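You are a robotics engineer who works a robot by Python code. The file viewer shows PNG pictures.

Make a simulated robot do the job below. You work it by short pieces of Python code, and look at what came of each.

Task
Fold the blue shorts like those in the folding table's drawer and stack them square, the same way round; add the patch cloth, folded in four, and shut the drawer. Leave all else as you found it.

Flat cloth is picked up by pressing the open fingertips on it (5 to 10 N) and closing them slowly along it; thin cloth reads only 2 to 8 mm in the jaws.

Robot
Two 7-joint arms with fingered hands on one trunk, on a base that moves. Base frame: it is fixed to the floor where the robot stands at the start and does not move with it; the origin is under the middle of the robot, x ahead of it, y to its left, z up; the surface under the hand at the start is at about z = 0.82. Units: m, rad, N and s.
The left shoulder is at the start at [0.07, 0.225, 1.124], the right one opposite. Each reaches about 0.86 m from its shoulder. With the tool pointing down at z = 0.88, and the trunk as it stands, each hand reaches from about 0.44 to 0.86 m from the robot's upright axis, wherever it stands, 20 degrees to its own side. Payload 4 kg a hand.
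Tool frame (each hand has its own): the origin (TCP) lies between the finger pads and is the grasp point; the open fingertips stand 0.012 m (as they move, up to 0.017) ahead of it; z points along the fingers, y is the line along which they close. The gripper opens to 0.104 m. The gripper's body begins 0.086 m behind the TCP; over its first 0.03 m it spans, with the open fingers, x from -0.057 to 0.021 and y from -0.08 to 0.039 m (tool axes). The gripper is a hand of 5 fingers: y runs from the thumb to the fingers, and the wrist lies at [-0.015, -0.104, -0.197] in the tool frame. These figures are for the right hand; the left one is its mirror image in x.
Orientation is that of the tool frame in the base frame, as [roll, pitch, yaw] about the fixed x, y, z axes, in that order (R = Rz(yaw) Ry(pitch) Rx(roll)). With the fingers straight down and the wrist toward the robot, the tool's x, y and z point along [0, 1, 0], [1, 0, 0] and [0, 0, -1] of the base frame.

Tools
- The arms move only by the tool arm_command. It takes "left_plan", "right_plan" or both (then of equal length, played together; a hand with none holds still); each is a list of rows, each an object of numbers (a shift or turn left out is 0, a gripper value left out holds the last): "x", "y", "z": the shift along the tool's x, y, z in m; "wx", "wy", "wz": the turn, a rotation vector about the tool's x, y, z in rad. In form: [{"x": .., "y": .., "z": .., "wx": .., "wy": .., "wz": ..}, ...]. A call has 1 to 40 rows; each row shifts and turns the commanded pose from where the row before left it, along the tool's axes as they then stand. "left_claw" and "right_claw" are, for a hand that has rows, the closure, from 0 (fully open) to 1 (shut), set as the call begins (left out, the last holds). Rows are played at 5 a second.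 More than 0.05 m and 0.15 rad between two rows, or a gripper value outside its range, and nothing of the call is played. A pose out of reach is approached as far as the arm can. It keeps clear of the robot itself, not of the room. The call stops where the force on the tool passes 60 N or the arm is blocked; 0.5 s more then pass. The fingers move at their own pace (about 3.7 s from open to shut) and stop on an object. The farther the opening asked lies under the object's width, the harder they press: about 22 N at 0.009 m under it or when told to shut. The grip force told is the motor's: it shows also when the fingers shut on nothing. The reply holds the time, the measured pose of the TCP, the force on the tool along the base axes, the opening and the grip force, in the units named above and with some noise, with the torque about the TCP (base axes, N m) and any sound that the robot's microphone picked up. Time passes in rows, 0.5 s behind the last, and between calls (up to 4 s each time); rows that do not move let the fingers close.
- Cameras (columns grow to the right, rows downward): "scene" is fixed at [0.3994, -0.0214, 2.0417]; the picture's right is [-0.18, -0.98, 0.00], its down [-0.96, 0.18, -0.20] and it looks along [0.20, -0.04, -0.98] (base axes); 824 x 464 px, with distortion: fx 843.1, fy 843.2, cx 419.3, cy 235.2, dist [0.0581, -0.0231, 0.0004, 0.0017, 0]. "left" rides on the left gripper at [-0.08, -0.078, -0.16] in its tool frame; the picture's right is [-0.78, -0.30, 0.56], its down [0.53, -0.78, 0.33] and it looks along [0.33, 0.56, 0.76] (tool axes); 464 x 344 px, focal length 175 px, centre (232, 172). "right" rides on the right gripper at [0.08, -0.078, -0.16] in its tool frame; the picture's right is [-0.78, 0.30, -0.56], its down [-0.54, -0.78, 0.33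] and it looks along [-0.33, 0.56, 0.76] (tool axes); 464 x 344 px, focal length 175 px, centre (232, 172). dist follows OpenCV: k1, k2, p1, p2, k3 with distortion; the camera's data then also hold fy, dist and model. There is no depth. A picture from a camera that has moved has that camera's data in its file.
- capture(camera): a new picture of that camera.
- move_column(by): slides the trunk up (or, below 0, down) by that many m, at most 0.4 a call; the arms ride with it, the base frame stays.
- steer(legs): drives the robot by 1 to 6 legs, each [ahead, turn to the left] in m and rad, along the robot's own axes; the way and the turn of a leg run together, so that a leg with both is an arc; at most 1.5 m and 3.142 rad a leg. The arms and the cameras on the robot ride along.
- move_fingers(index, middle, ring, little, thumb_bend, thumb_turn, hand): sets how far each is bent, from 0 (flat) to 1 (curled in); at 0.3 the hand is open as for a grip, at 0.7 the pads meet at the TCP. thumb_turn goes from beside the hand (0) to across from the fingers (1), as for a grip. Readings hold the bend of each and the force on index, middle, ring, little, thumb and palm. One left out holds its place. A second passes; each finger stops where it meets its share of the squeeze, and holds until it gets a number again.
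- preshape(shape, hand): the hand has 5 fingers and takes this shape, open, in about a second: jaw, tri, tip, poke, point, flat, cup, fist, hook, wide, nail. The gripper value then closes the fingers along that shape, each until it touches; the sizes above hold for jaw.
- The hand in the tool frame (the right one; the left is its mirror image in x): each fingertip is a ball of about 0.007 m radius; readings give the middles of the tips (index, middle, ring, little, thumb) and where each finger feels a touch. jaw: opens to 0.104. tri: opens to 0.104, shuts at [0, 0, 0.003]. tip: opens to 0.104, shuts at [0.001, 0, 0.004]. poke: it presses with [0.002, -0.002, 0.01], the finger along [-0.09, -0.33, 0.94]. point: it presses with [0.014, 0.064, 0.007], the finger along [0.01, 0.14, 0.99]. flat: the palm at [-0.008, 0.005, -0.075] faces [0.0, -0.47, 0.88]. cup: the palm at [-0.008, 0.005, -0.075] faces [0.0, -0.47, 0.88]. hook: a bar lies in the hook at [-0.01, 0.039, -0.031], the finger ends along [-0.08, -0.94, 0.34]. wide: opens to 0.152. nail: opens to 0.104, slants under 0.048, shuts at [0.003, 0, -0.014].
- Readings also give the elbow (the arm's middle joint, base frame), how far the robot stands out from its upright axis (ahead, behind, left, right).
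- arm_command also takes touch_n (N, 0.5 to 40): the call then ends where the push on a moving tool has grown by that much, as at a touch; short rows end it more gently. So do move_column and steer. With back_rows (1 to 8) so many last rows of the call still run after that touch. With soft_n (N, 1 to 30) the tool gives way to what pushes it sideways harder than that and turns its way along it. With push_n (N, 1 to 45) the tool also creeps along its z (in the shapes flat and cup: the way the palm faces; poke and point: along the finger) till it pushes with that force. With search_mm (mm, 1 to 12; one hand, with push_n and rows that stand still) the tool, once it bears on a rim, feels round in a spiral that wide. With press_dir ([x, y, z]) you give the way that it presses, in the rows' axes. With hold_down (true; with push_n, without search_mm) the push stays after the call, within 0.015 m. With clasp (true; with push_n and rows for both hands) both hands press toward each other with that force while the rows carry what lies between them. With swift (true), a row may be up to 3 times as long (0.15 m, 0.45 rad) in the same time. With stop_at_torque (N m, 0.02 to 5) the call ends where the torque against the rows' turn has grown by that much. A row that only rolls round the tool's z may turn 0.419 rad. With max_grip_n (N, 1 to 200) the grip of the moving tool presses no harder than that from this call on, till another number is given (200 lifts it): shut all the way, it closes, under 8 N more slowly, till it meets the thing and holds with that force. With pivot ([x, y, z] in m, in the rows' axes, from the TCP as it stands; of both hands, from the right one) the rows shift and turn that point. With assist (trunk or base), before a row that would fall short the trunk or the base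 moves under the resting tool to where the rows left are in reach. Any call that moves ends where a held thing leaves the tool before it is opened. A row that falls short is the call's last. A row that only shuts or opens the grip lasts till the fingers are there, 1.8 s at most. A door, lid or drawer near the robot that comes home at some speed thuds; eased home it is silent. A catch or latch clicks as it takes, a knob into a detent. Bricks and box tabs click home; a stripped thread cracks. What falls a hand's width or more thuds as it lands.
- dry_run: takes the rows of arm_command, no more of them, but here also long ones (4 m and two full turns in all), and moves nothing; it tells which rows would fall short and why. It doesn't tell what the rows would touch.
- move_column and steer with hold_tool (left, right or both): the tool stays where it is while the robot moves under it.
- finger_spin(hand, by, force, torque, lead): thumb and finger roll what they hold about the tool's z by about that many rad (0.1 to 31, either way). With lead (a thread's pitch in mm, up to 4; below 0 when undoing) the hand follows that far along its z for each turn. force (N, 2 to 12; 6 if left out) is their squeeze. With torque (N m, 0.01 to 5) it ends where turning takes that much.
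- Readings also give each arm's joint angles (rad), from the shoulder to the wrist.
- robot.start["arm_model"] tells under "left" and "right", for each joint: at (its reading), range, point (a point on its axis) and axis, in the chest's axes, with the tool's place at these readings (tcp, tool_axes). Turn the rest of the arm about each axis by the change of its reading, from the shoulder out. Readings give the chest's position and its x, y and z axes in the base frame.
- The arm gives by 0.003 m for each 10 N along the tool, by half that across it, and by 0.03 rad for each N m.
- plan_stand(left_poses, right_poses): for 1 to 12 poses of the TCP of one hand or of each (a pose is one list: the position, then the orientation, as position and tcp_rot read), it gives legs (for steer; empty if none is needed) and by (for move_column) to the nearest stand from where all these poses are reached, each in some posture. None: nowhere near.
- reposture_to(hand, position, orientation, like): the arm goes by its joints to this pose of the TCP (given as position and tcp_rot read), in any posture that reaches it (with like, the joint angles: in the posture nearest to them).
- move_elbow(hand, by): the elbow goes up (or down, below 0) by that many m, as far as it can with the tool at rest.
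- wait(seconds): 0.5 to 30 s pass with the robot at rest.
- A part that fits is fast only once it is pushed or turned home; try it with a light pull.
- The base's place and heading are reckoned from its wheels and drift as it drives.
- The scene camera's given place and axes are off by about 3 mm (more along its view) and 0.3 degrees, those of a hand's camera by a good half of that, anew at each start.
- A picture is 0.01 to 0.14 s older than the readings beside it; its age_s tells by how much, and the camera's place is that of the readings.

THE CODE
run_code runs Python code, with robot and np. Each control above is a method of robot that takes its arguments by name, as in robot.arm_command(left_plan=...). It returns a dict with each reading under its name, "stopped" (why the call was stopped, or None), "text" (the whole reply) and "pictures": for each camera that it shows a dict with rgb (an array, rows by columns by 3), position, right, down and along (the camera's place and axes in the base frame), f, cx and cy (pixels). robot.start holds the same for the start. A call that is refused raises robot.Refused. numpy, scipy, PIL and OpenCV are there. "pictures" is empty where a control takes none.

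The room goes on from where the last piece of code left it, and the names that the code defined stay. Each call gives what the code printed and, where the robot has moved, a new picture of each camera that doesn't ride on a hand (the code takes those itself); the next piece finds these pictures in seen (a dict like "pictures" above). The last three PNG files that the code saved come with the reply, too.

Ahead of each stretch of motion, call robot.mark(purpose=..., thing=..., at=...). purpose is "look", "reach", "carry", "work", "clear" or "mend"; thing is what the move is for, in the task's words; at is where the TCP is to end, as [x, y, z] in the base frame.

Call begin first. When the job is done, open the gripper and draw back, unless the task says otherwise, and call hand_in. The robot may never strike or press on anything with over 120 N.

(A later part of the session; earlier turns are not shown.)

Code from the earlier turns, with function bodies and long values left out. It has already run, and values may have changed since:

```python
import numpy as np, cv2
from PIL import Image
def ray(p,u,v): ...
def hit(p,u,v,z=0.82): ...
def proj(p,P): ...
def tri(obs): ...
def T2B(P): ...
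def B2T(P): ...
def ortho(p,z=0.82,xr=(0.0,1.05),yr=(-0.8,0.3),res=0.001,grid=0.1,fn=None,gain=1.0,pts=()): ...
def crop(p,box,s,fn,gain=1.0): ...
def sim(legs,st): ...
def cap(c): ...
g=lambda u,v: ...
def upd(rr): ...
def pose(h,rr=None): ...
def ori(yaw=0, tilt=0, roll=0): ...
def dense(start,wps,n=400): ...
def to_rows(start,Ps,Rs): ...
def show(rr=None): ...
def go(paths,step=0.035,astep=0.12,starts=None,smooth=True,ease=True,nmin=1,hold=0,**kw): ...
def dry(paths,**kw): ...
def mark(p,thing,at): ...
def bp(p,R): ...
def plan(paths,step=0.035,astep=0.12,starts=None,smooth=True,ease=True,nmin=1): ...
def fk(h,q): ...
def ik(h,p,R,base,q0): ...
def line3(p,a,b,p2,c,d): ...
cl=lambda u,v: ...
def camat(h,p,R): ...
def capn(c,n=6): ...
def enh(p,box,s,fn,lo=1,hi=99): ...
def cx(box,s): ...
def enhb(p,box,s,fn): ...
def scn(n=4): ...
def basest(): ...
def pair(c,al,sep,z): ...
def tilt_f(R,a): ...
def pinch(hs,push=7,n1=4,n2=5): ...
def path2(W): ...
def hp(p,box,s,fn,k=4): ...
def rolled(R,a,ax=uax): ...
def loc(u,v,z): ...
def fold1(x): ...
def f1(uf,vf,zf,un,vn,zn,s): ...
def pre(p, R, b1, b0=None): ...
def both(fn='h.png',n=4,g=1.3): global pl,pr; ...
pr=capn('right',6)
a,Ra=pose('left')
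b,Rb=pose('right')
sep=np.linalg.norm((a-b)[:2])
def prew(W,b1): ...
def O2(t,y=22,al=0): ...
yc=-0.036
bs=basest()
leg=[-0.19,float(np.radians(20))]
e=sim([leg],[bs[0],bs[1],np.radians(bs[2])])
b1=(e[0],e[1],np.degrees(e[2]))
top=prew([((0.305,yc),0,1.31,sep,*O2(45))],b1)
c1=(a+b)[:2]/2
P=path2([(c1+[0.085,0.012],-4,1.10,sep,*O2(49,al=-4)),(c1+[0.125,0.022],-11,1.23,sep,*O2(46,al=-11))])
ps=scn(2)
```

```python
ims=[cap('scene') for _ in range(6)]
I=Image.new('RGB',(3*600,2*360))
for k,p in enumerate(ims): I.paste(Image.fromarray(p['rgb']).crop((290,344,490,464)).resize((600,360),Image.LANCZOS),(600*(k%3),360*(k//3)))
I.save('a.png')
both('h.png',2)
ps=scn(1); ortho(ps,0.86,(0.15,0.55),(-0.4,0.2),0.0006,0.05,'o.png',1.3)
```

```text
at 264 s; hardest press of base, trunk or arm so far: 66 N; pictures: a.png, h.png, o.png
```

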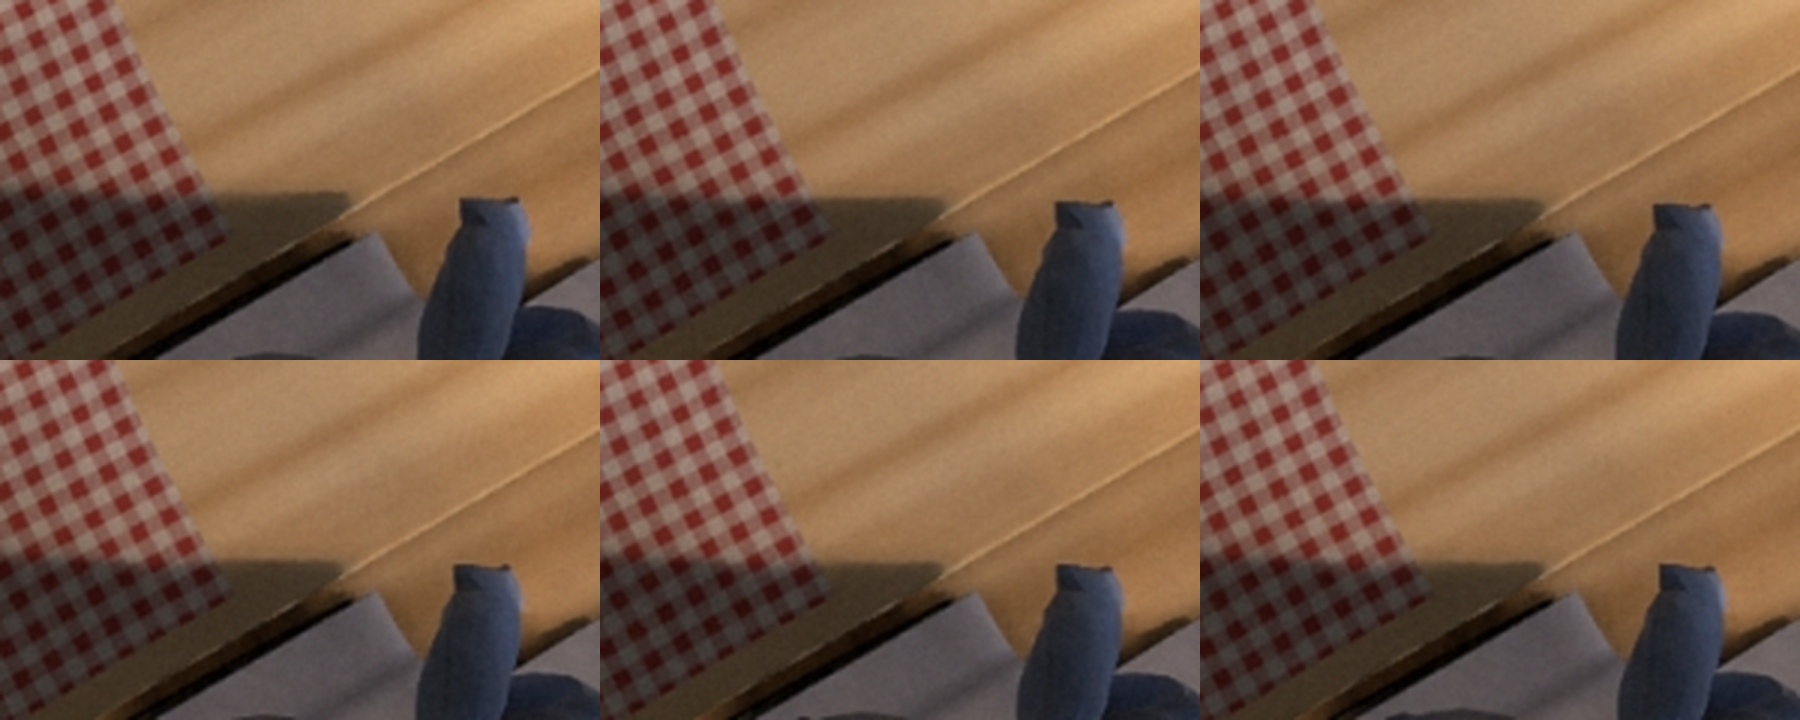

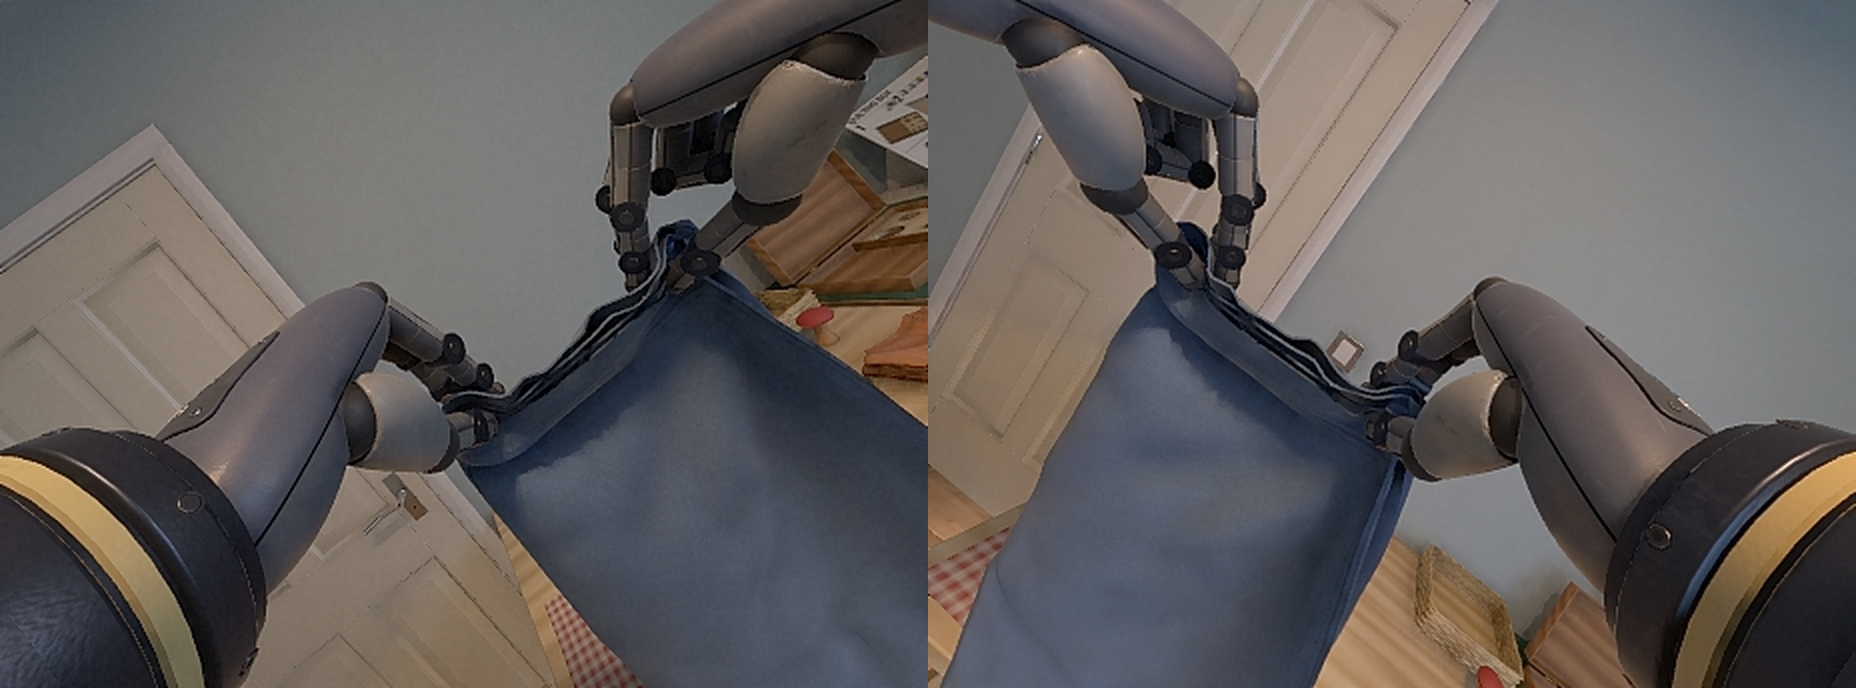

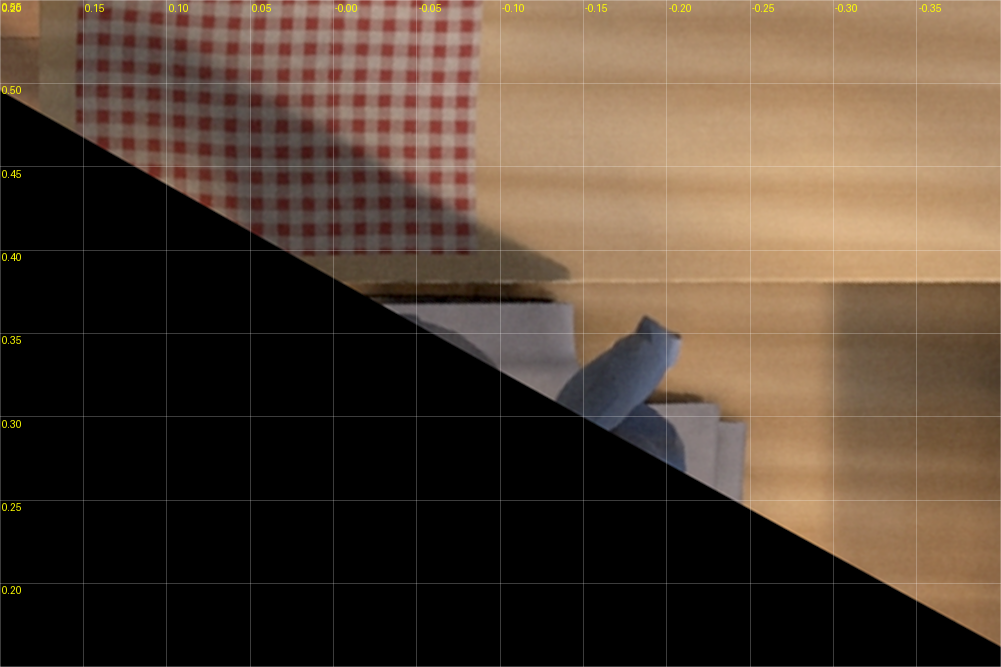

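```python
def hitx(p,u,v,x):
    d=B2T(ray(p,u,v)); o=B2T(np.array(p['position'])); return o+d*(x-o[0])/d[0]
for uv in [(1160,280),(1110,345),(1040,480),(990,580),(952,680)]:
    print(hitx(pr,(uv[0]-928)/2,uv[1]/2,0.312).round(3))
P=path2([((0.298,yc),0,1.225,sep,*O2(14))])
pln=plan(P,step=0.018,astep=0.08); t=robot.dry_run(**pln)['text']; print(len(pln['left_plan']),t.split('left fingertips')[0])
```

```text
[0.312 0.056 1.282]
[0.312 0.061 1.227]
[0.312 0.053 1.117]
[0.312 0.045 1.026]
[0.312 0.028 0.933]
8 every row is in reach
at 265 s; hardest press of base, trunk or arm so far: 66 N; pictures: scene
```

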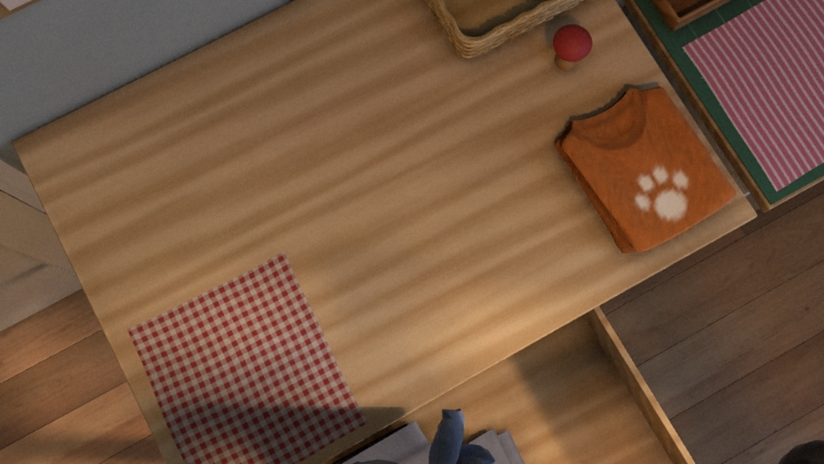

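```python
mark('carry','blue shorts',(0.298,yc,1.225))
go(P,step=0.016,astep=0.07,hold=2)
pl=capn('left',3); pr=capn('right',3)
crop(pl,(232,120,464,344),4.5,'a.png',1.6); crop(pr,(0,120,232,344),4.5,'b.png',1.6)
ps=scn(2); ortho(ps,0.76,(0.15,0.55),(-0.4,0.2),0.0006,0.05,'o.png',1.3)
```

```text
t 267.7 stopped: None
left [0.2971 0.0279 1.2254] y [ 0.9  -0.37  0.25] z [ 0.23 -0.1  -0.97] F [ 0.2 -1.9 -0.3] w 0.0 grip 21.9 ff [0.0, 0.0, 0.0, 0.0, 0.0, 0.0] q [ 1.53  0.56 -1.03  1.53  1.23 -1.24  0.32] elb [-0.05  0.26  1.24]
right [ 0.2971 -0.1004  1.2248] y [0.9  0.36 0.25] z [ 0.23  0.1  -0.97] F [ 0.5  5.2 -0.3] w 0.0 grip 21.9 ff [0.0, 0.1, 0.1, 0.1, 0.1, 0.0] q [ 1.44  0.34 -0.9   1.69  0.72 -1.66  0.81] elb [ 0.12 -0.42  1.21]
base [-0.321 -0.189] 12.3 chest z 1.238
left_mean force : [1.1, -2.27, -0.3]
right_mean force : [-1.25, 5.17, -0.41]
left joints allow a turn about the tool's z of : [1.571, -2.443]
right joints allow a turn about the tool's z of : [2.094, -2.269]
hardest press of base, trunk or arm so far : 66 N
stops so far : 1
at 269 s; hardest press of base, trunk or arm so far: 66 N; pictures: scene, a.png, b.png, o.png
```

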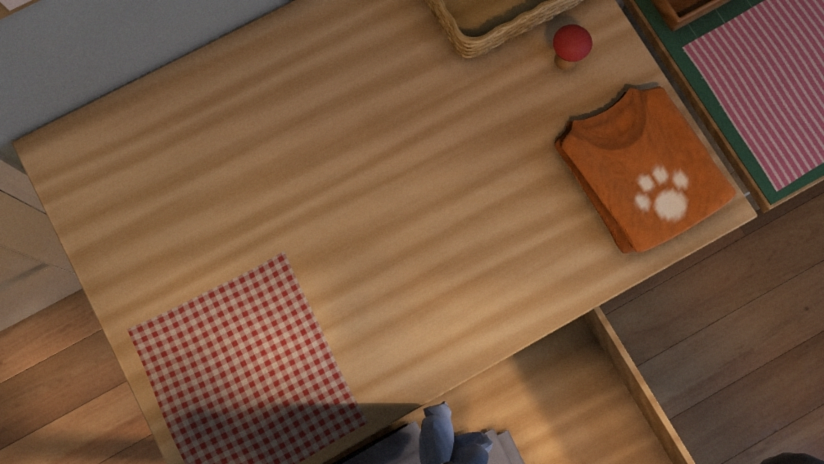

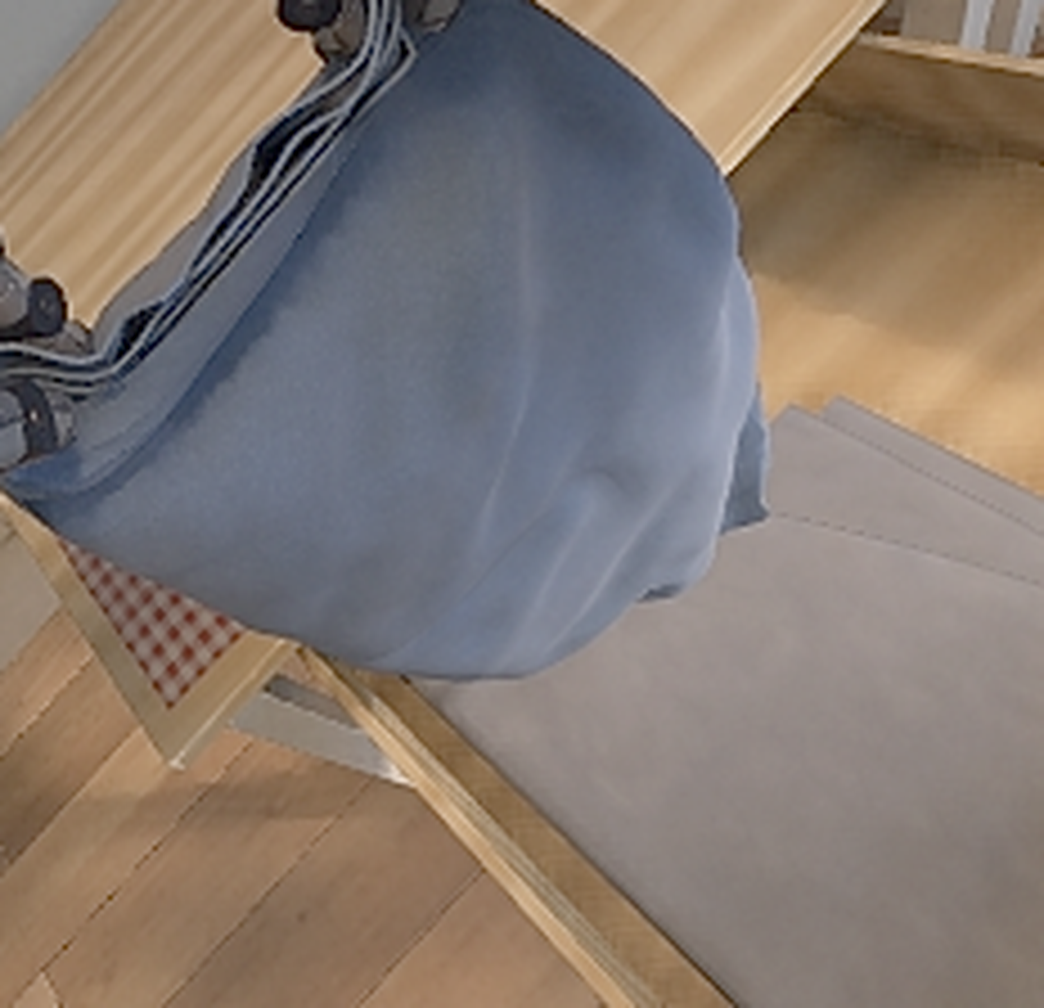

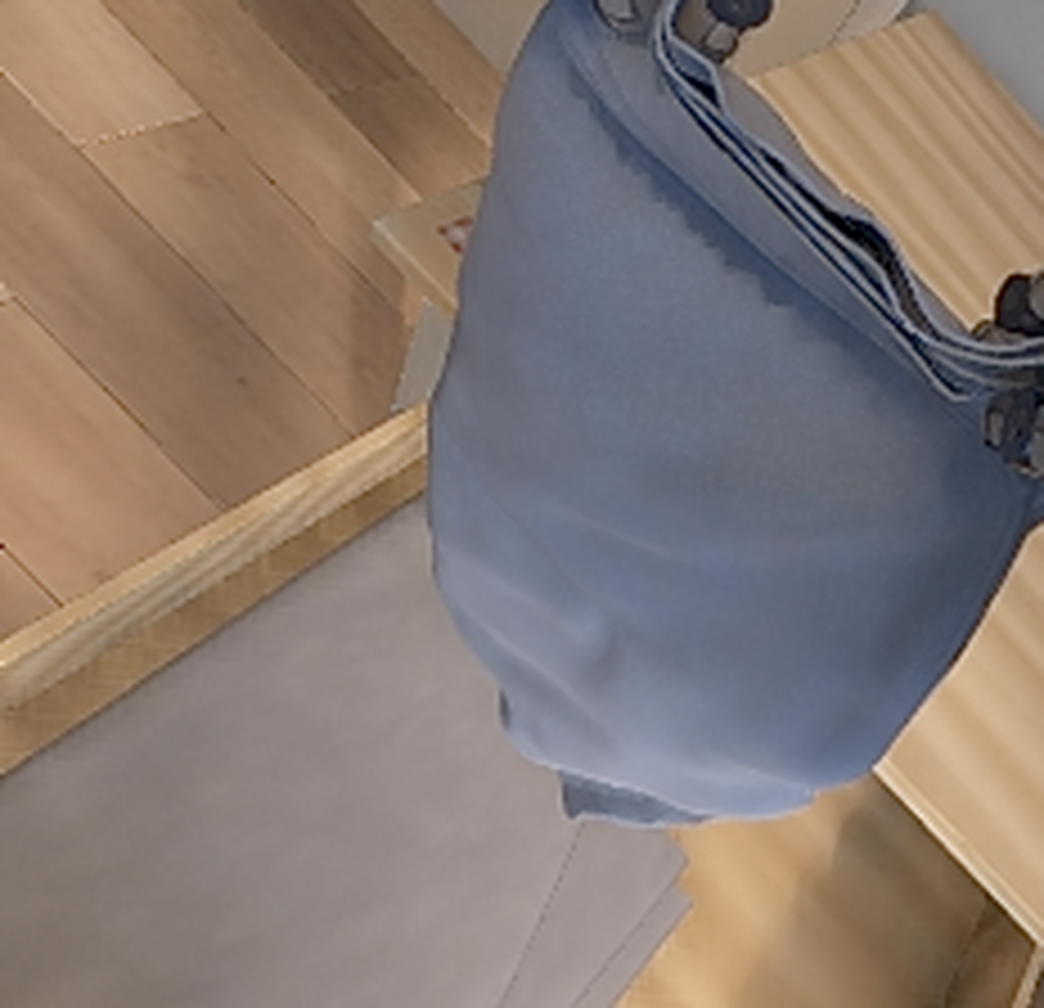

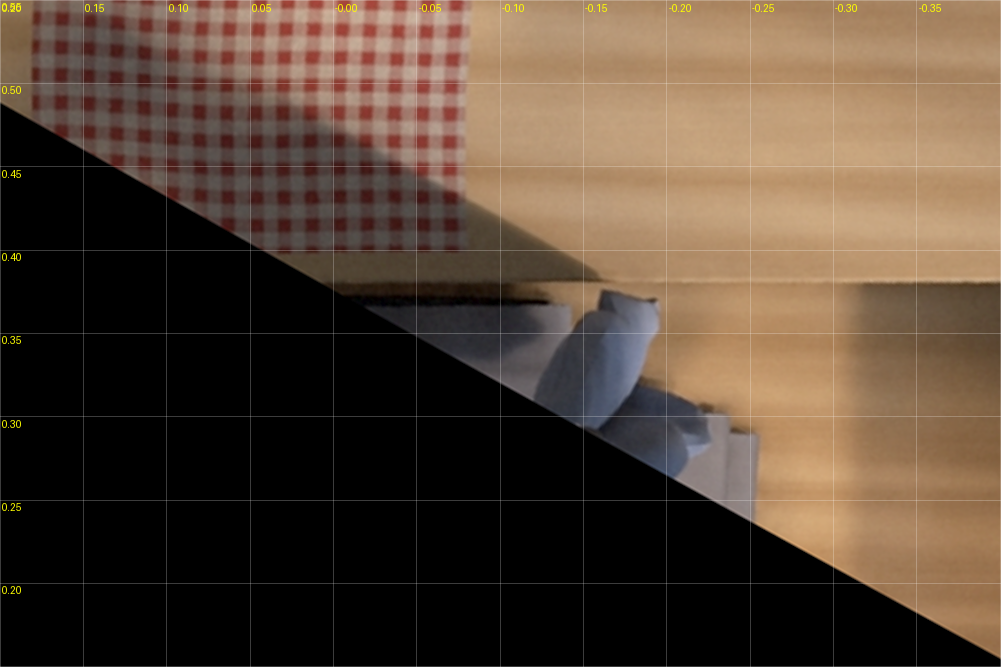

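```python
pl=capn('left',6); pr=capn('right',6)
ortho(pl,0.726,(0.03,0.45),(-0.35,0.15),0.0005,0.05,'a.png',1.4); ortho(pr,0.726,(0.03,0.45),(-0.35,0.15),0.0005,0.05,'b.png',1.4)
I=Image.new('RGB',(1800,900))
for k,(p,bx) in enumerate(((pl,(335,185,435,285)),(pr,(95,235,195,335)))):
    im=np.clip(255*(p['rgb']/255.)**(1/1.4),0,255).astype(np.uint8)
    I.paste(Image.fromarray(im).crop(bx).resize((900,900),Image.LANCZOS),(900*k,0))
I.save('h.png')
```

```text
at 269 s; hardest press of base, trunk or arm so far: 66 N; pictures: a.png, b.png, h.png
```

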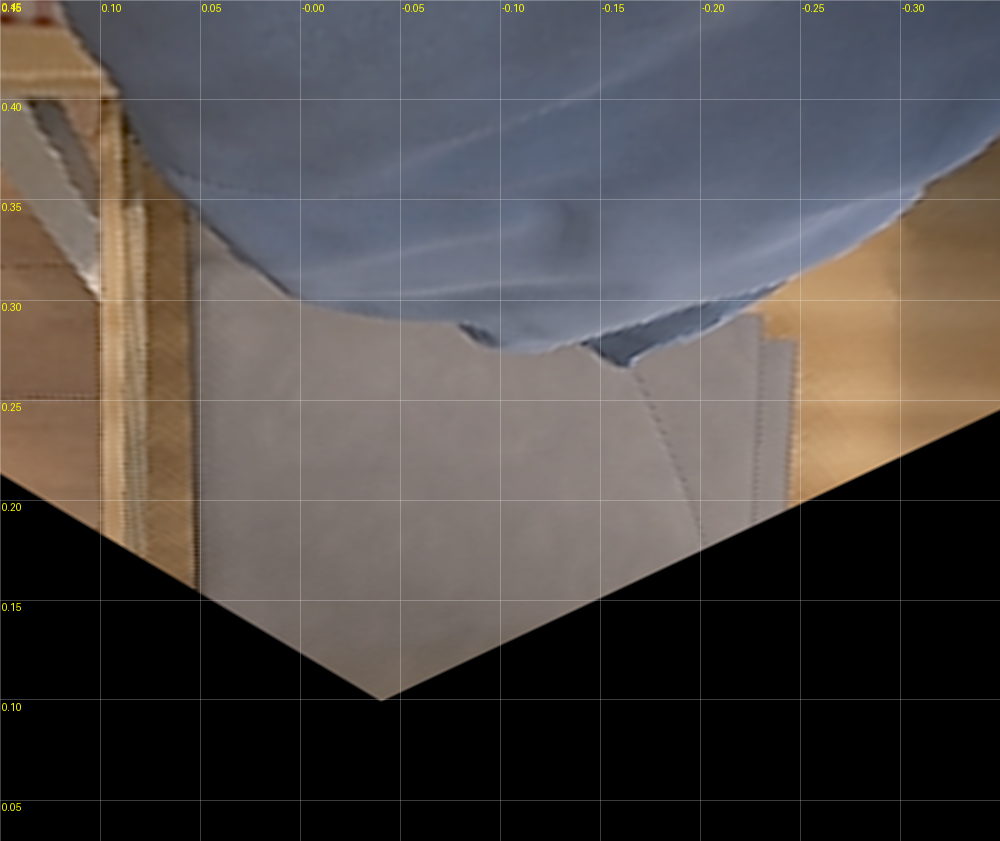

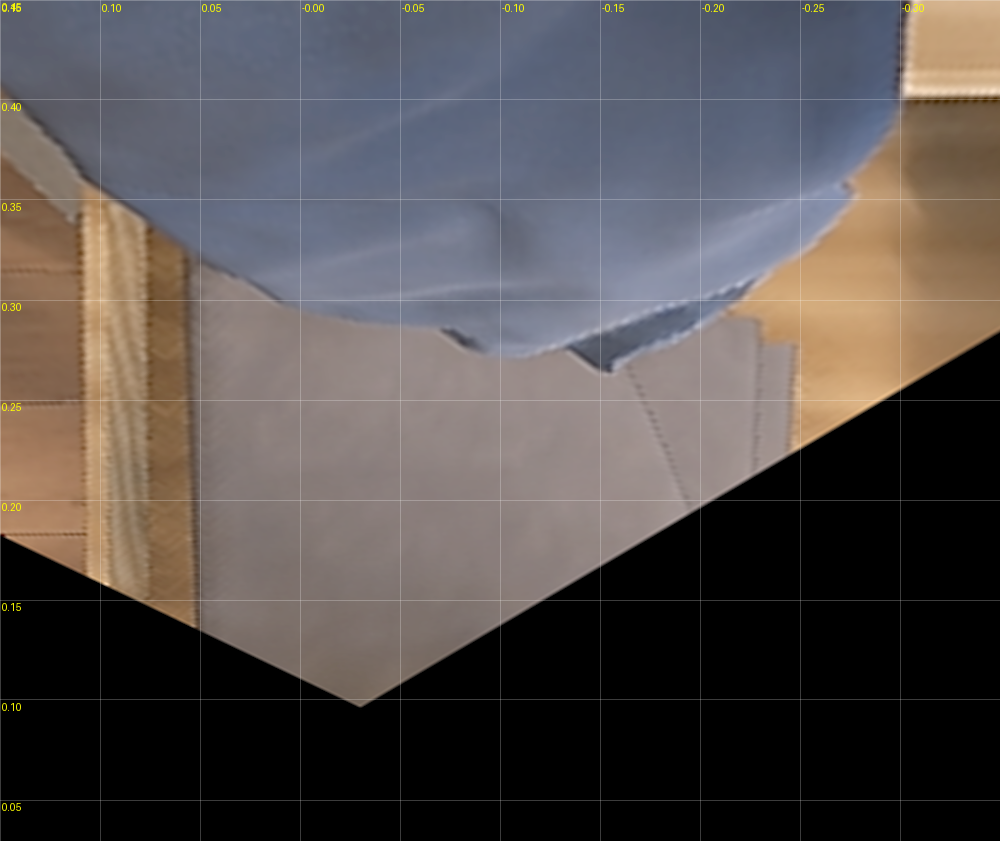

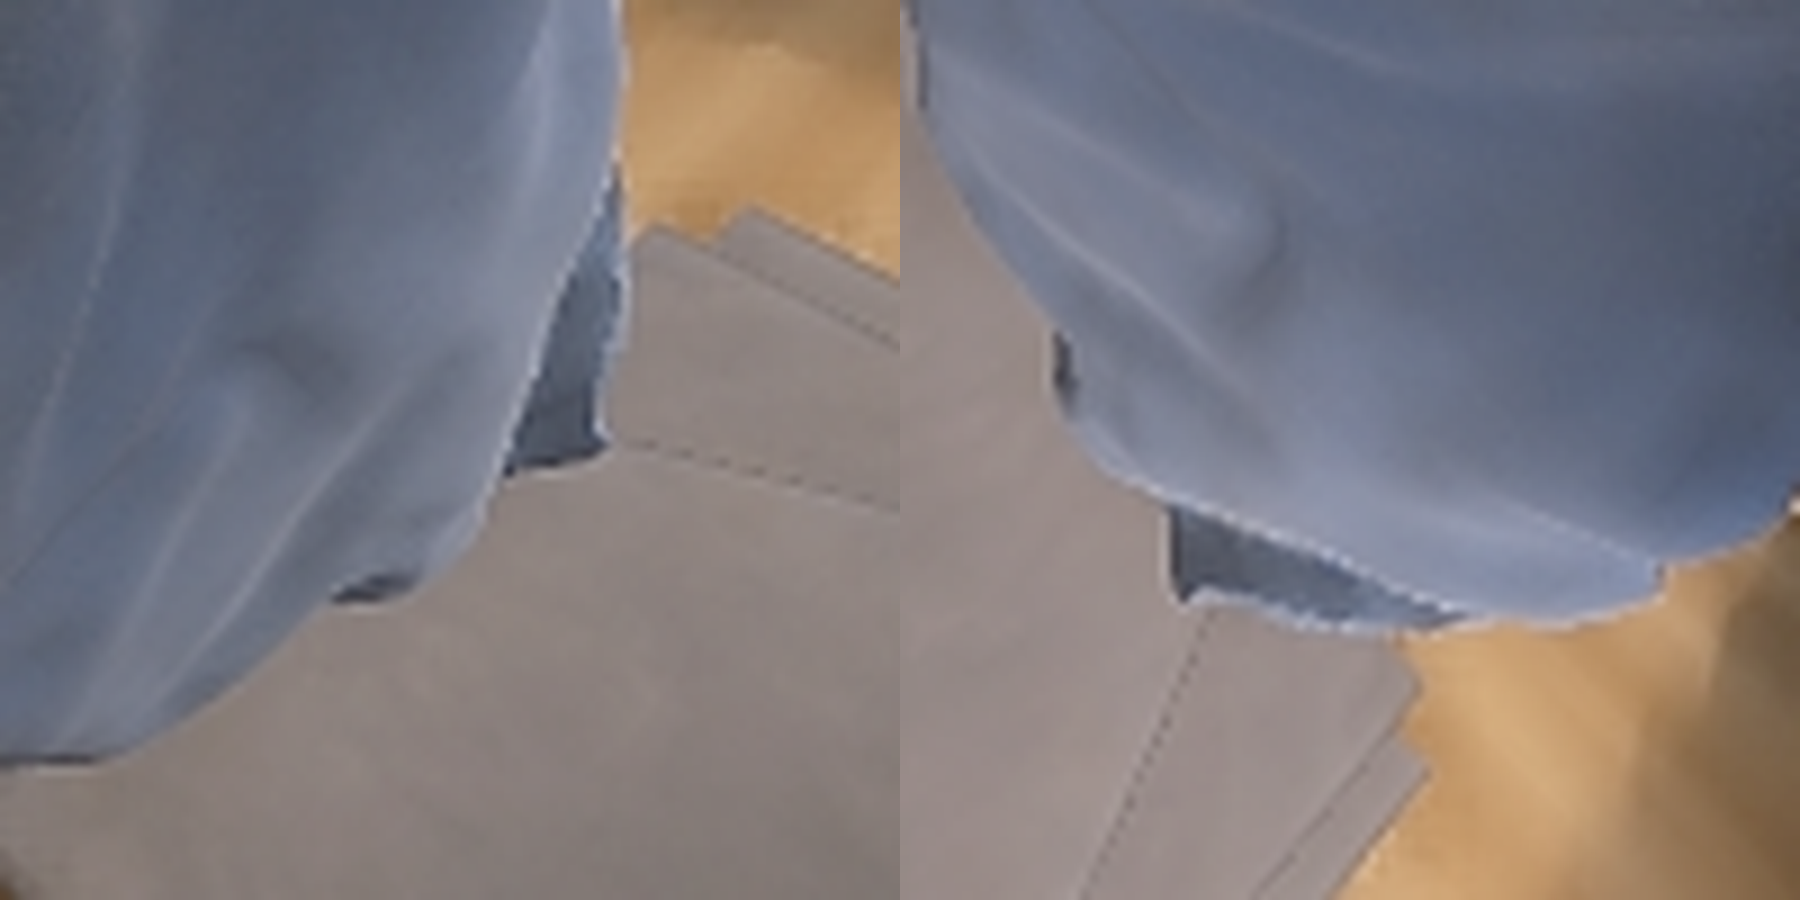

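```python
pl=capn('left',12); pr=capn('right',12); ps=scn(8)
def stretch(p,bx,s,lo=1,hi=99,g=1.0):
    im=np.array(Image.fromarray(p['rgb']).crop(bx).resize((int((bx[2]-bx[0])*s),int((bx[3]-bx[1])*s)),Image.BICUBIC)).astype(float)
    a_,b_=np.percentile(im,[lo,hi]); return Image.fromarray((255*np.clip((im-a_)/(b_-a_),0,1)**(1/g)).astype(np.uint8))
stretch(pl,(350,160,425,275),10).save('a.png')
stretch(pr,(100,255,205,320),12).save('b.png')
stretch(ps,(400,390,520,464),10,g=1.3).save('s.png')
```

```text
at 269 s; hardest press of base, trunk or arm so far: 66 N; pictures: a.png, b.png, s.png
```

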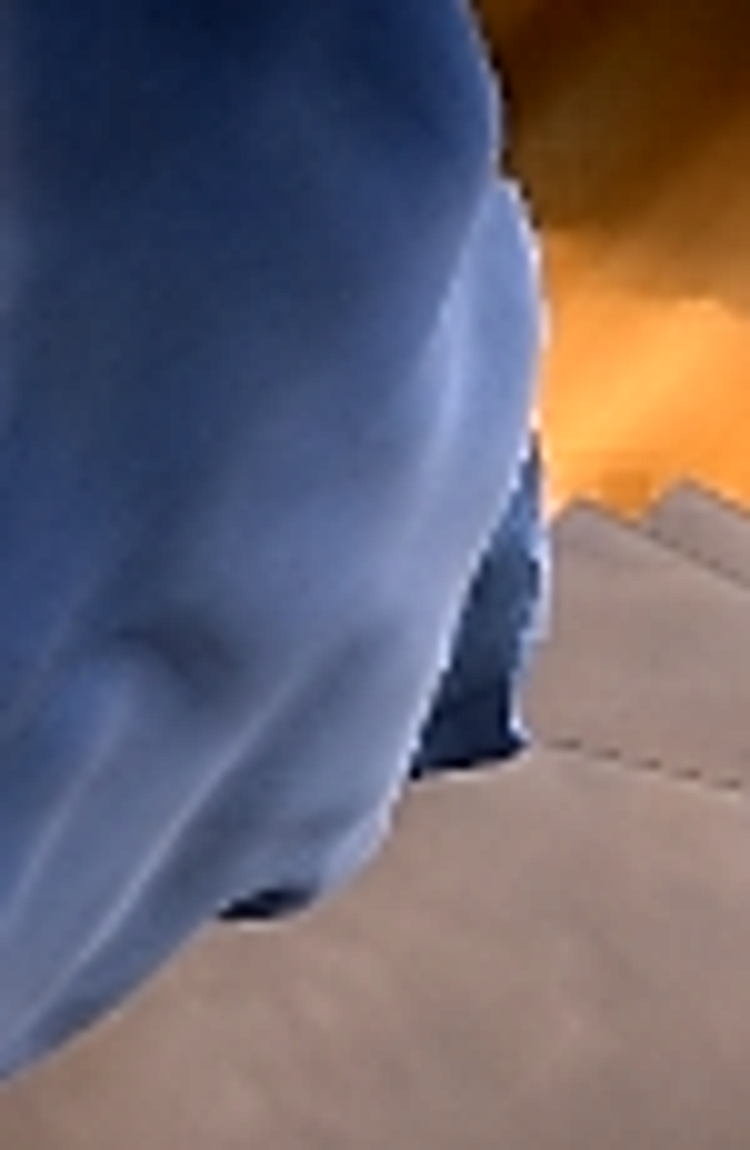

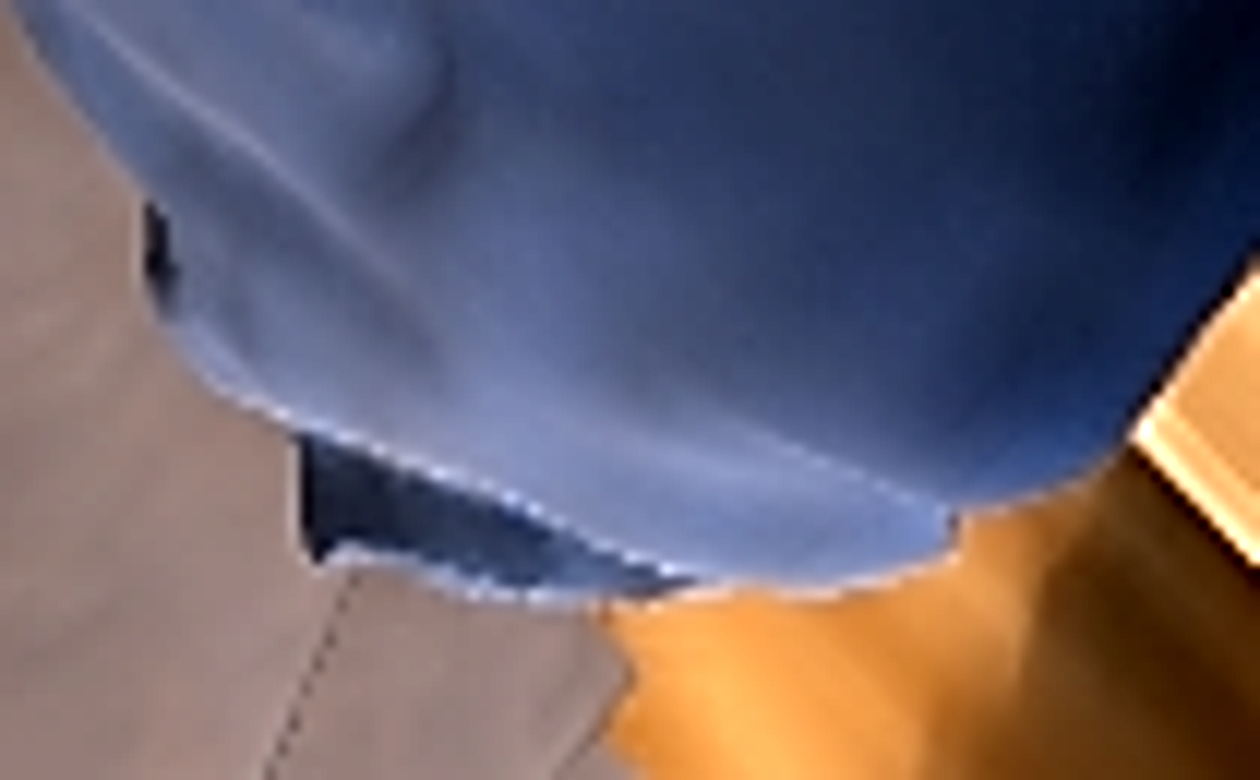

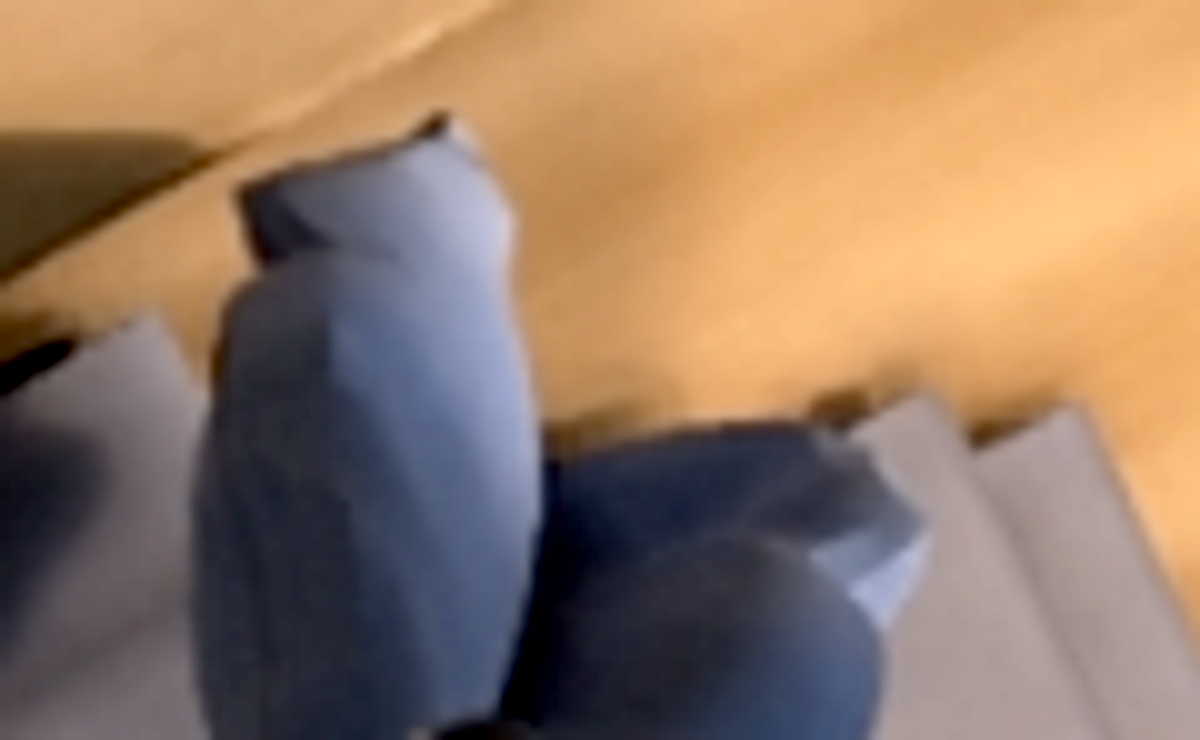

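```python
a,Ra=pose('left'); b,Rb=pose('right'); sp=0.127
y1=-0.027
W=[((0.313,-0.036),0,1.192,sp,*O2(14)),((0.285,-0.033),0,1.158,sp,*O2(14)),((0.195,y1),0,1.128,sp,*O2(15)),((0.135,y1),0,1.068,sp,*O2(17)),((0.088,y1),0,1.005,sp,*O2(18))]
P=path2(W)
pln=plan(P,step=0.018); t=robot.dry_run(**pln)['text']; print(len(pln['left_plan']),t.split('left fingertips')[0])
if t.startswith('every'):
    mark('work','blue shorts',(0.088,y1,1.005))
    go(P,step=0.018)
both('h.png',3)
ps=scn(4); ortho(ps,0.74,(0.15,0.55),(-0.4,0.2),0.0006,0.05,'o.png',1.3)
stretch(ps,(340,390,540,464),7,g=1.3).save('s.png')
```

```text
21 every row is in reach

t 273.2 stopped: None
left [0.087  0.0374 1.0059] y [ 0.89 -0.35  0.3 ] z [ 0.28 -0.11 -0.95] F [-1.2 -4.8 -1.4] w 0.0 grip 21.7 ff [0.0, 0.0, 0.0, 0.0, 0.0, 0.1] q [ 0.87  1.14 -1.12  2.42  0.6  -0.9   0.83] elb [-0.24  0.36  1.15]
right [ 0.0884 -0.0915  1.0061] y [0.88 0.36 0.31] z [ 0.29  0.11 -0.95] F [ 0.7  5.  -0.9] w 0.0 grip 22.3 ff [0.1, 0.1, 0.0, 0.0, 0.0, 0.0] q [ 0.98  0.35 -1.4   2.36  0.12 -1.87  1.35] elb [ 0.08 -0.43  1.07]
base [-0.321 -0.189] 12.3 chest z 1.2384
left joints allow a turn about the tool's z of : [4.014, -1.047]
right joints allow a turn about the tool's z of : [0.175, -4.887]
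hardest press of base, trunk or arm so far : 66 N
stops so far : 1
at 274 s; hardest press of base, trunk or arm so far: 66 N; pictures: scene, h.png, o.png, s.png
```

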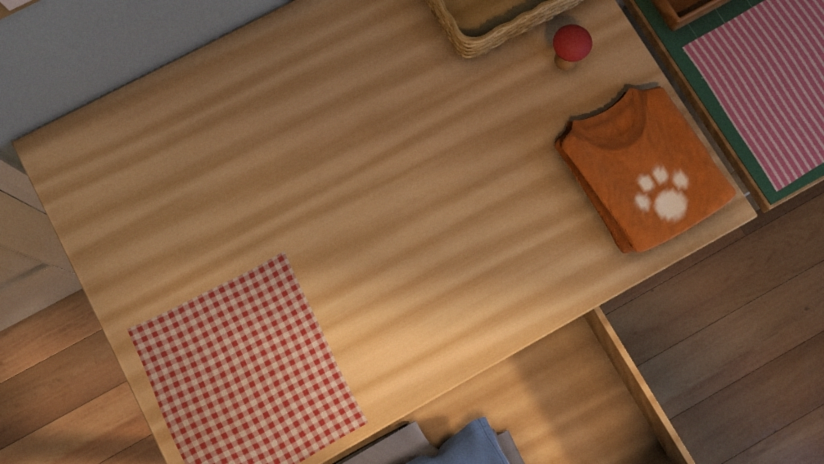

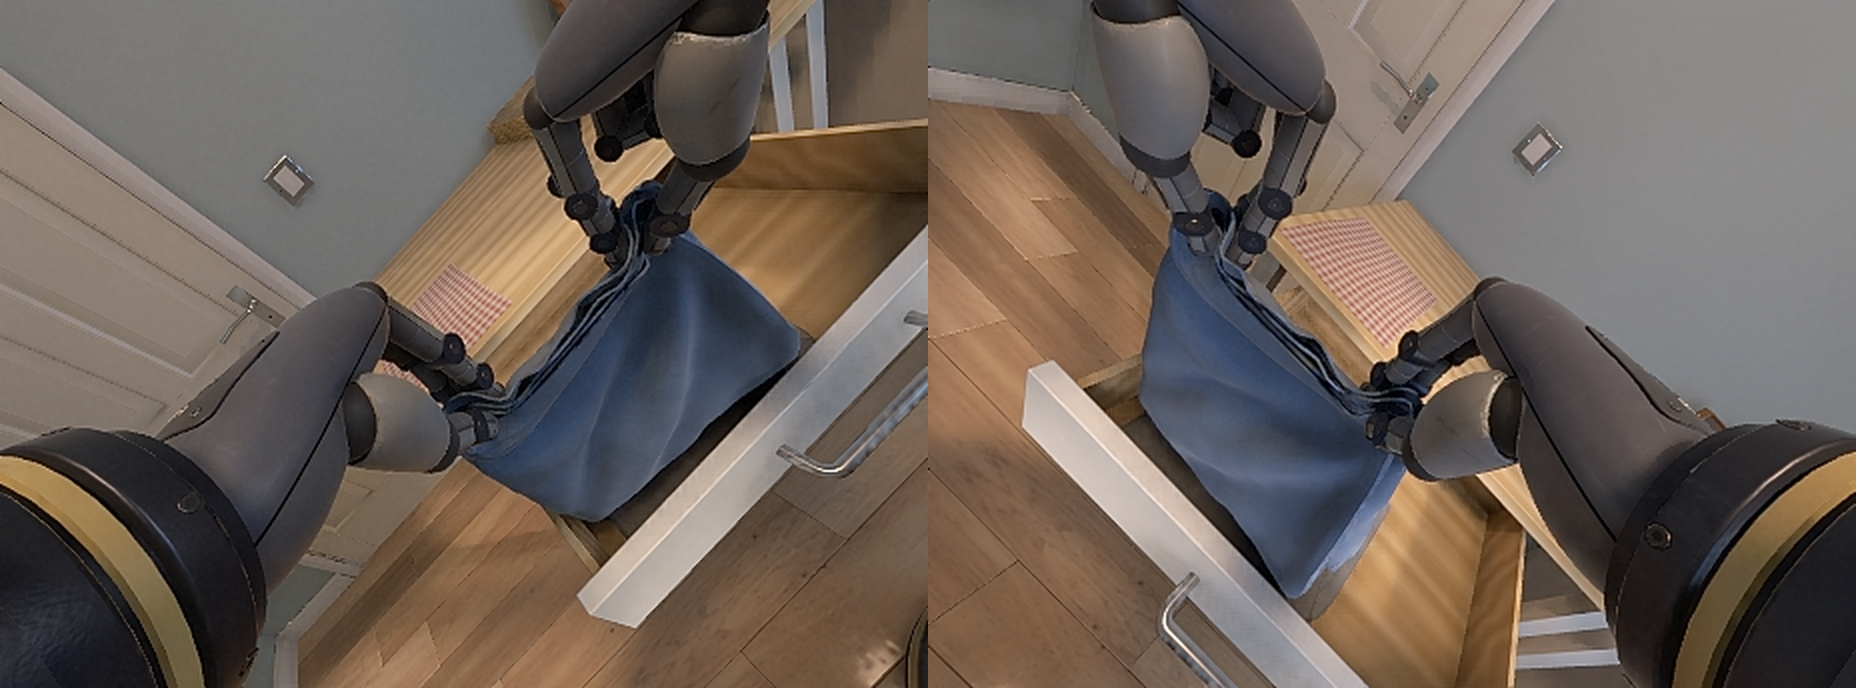

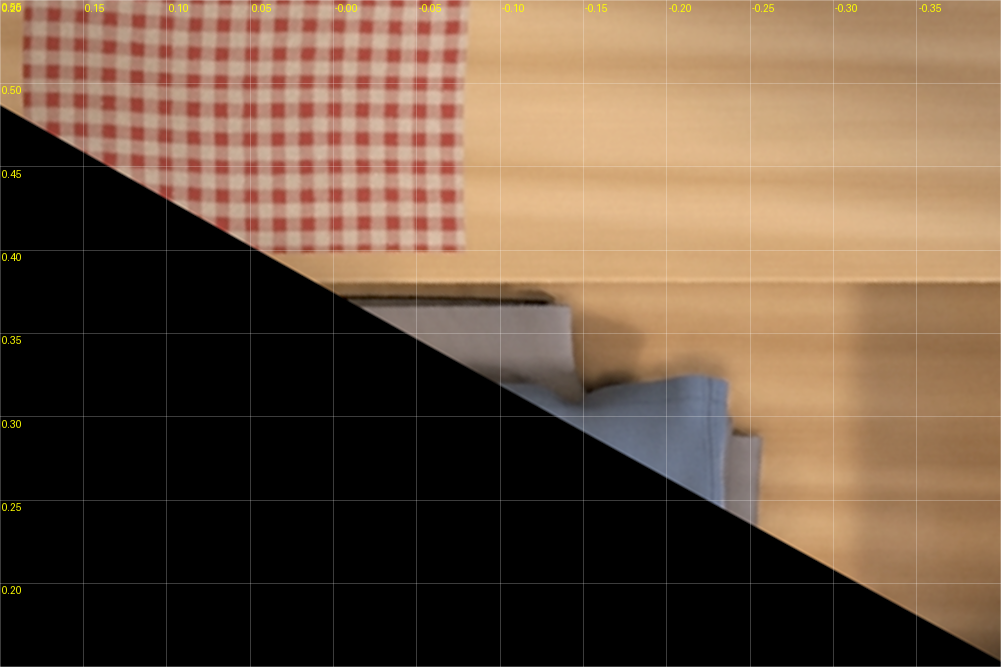

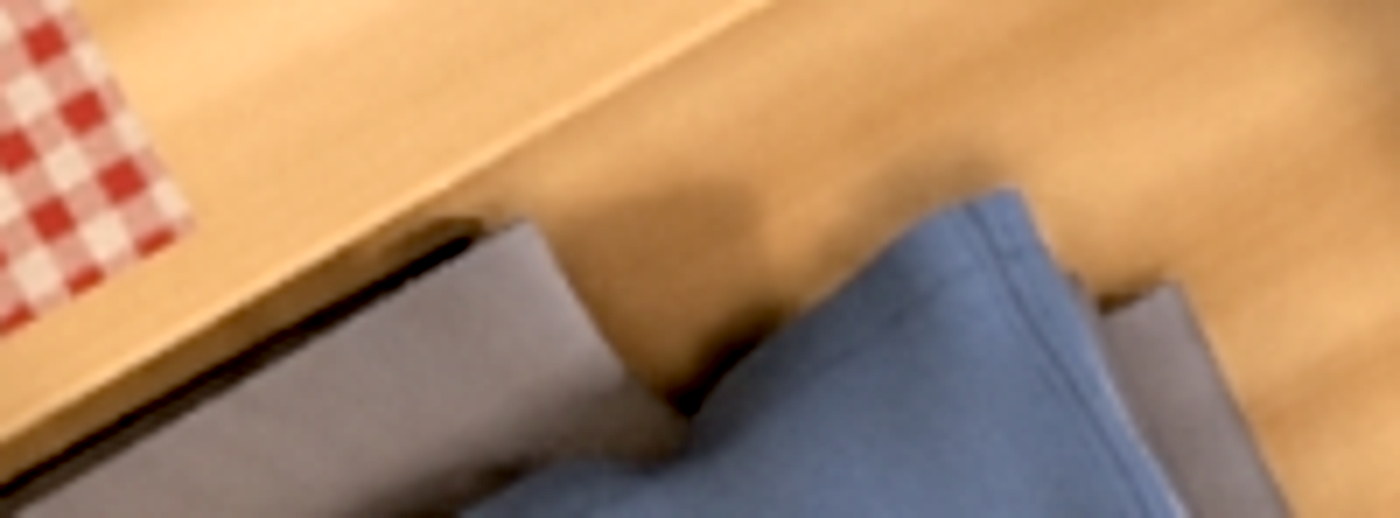

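```python
pl=capn('left',6); pr=capn('right',6)
ortho(pl,0.74,(0.0,0.40),(-0.35,0.15),0.0005,0.05,'a.png',1.5); ortho(pr,0.74,(0.0,0.40),(-0.35,0.15),0.0005,0.05,'b.png',1.5)
stretch(pr,(150,215,260,320),9,g=1.3).save('h.png')
for tl in (12,18,24):
    P=path2([((0.062,y1),0,1.04,sp,*O2(tl))])
    pln=plan(P,step=0.012); t=robot.dry_run(**pln)['text']; print(tl,len(pln['left_plan']),t.split('left fingertips')[0])
```

```text
12 5 every row is in reach

18 5 left hand would fall short: row 5 (row 5: joint 4 at its end (1 is at the shoulder); short by 0.007 m and 0.0 rad; the last pose is in reach with the trunk moved by 0.05 m; with assist the robot looks for a place from which the rows are in reach)

24 5 left hand would fall short: row 4, 5 (row 4: joint 4 at its end (1 is at the shoulder); short by 0.01 m and 0.017 rad; the last pose is in reach with the trunk moved by 0.05 m; with assist the robot looks for a place from which the rows are in reach)
at 274 s; hardest press of base, trunk or arm so far: 66 N; pictures: scene, a.png, b.png, h.png
```

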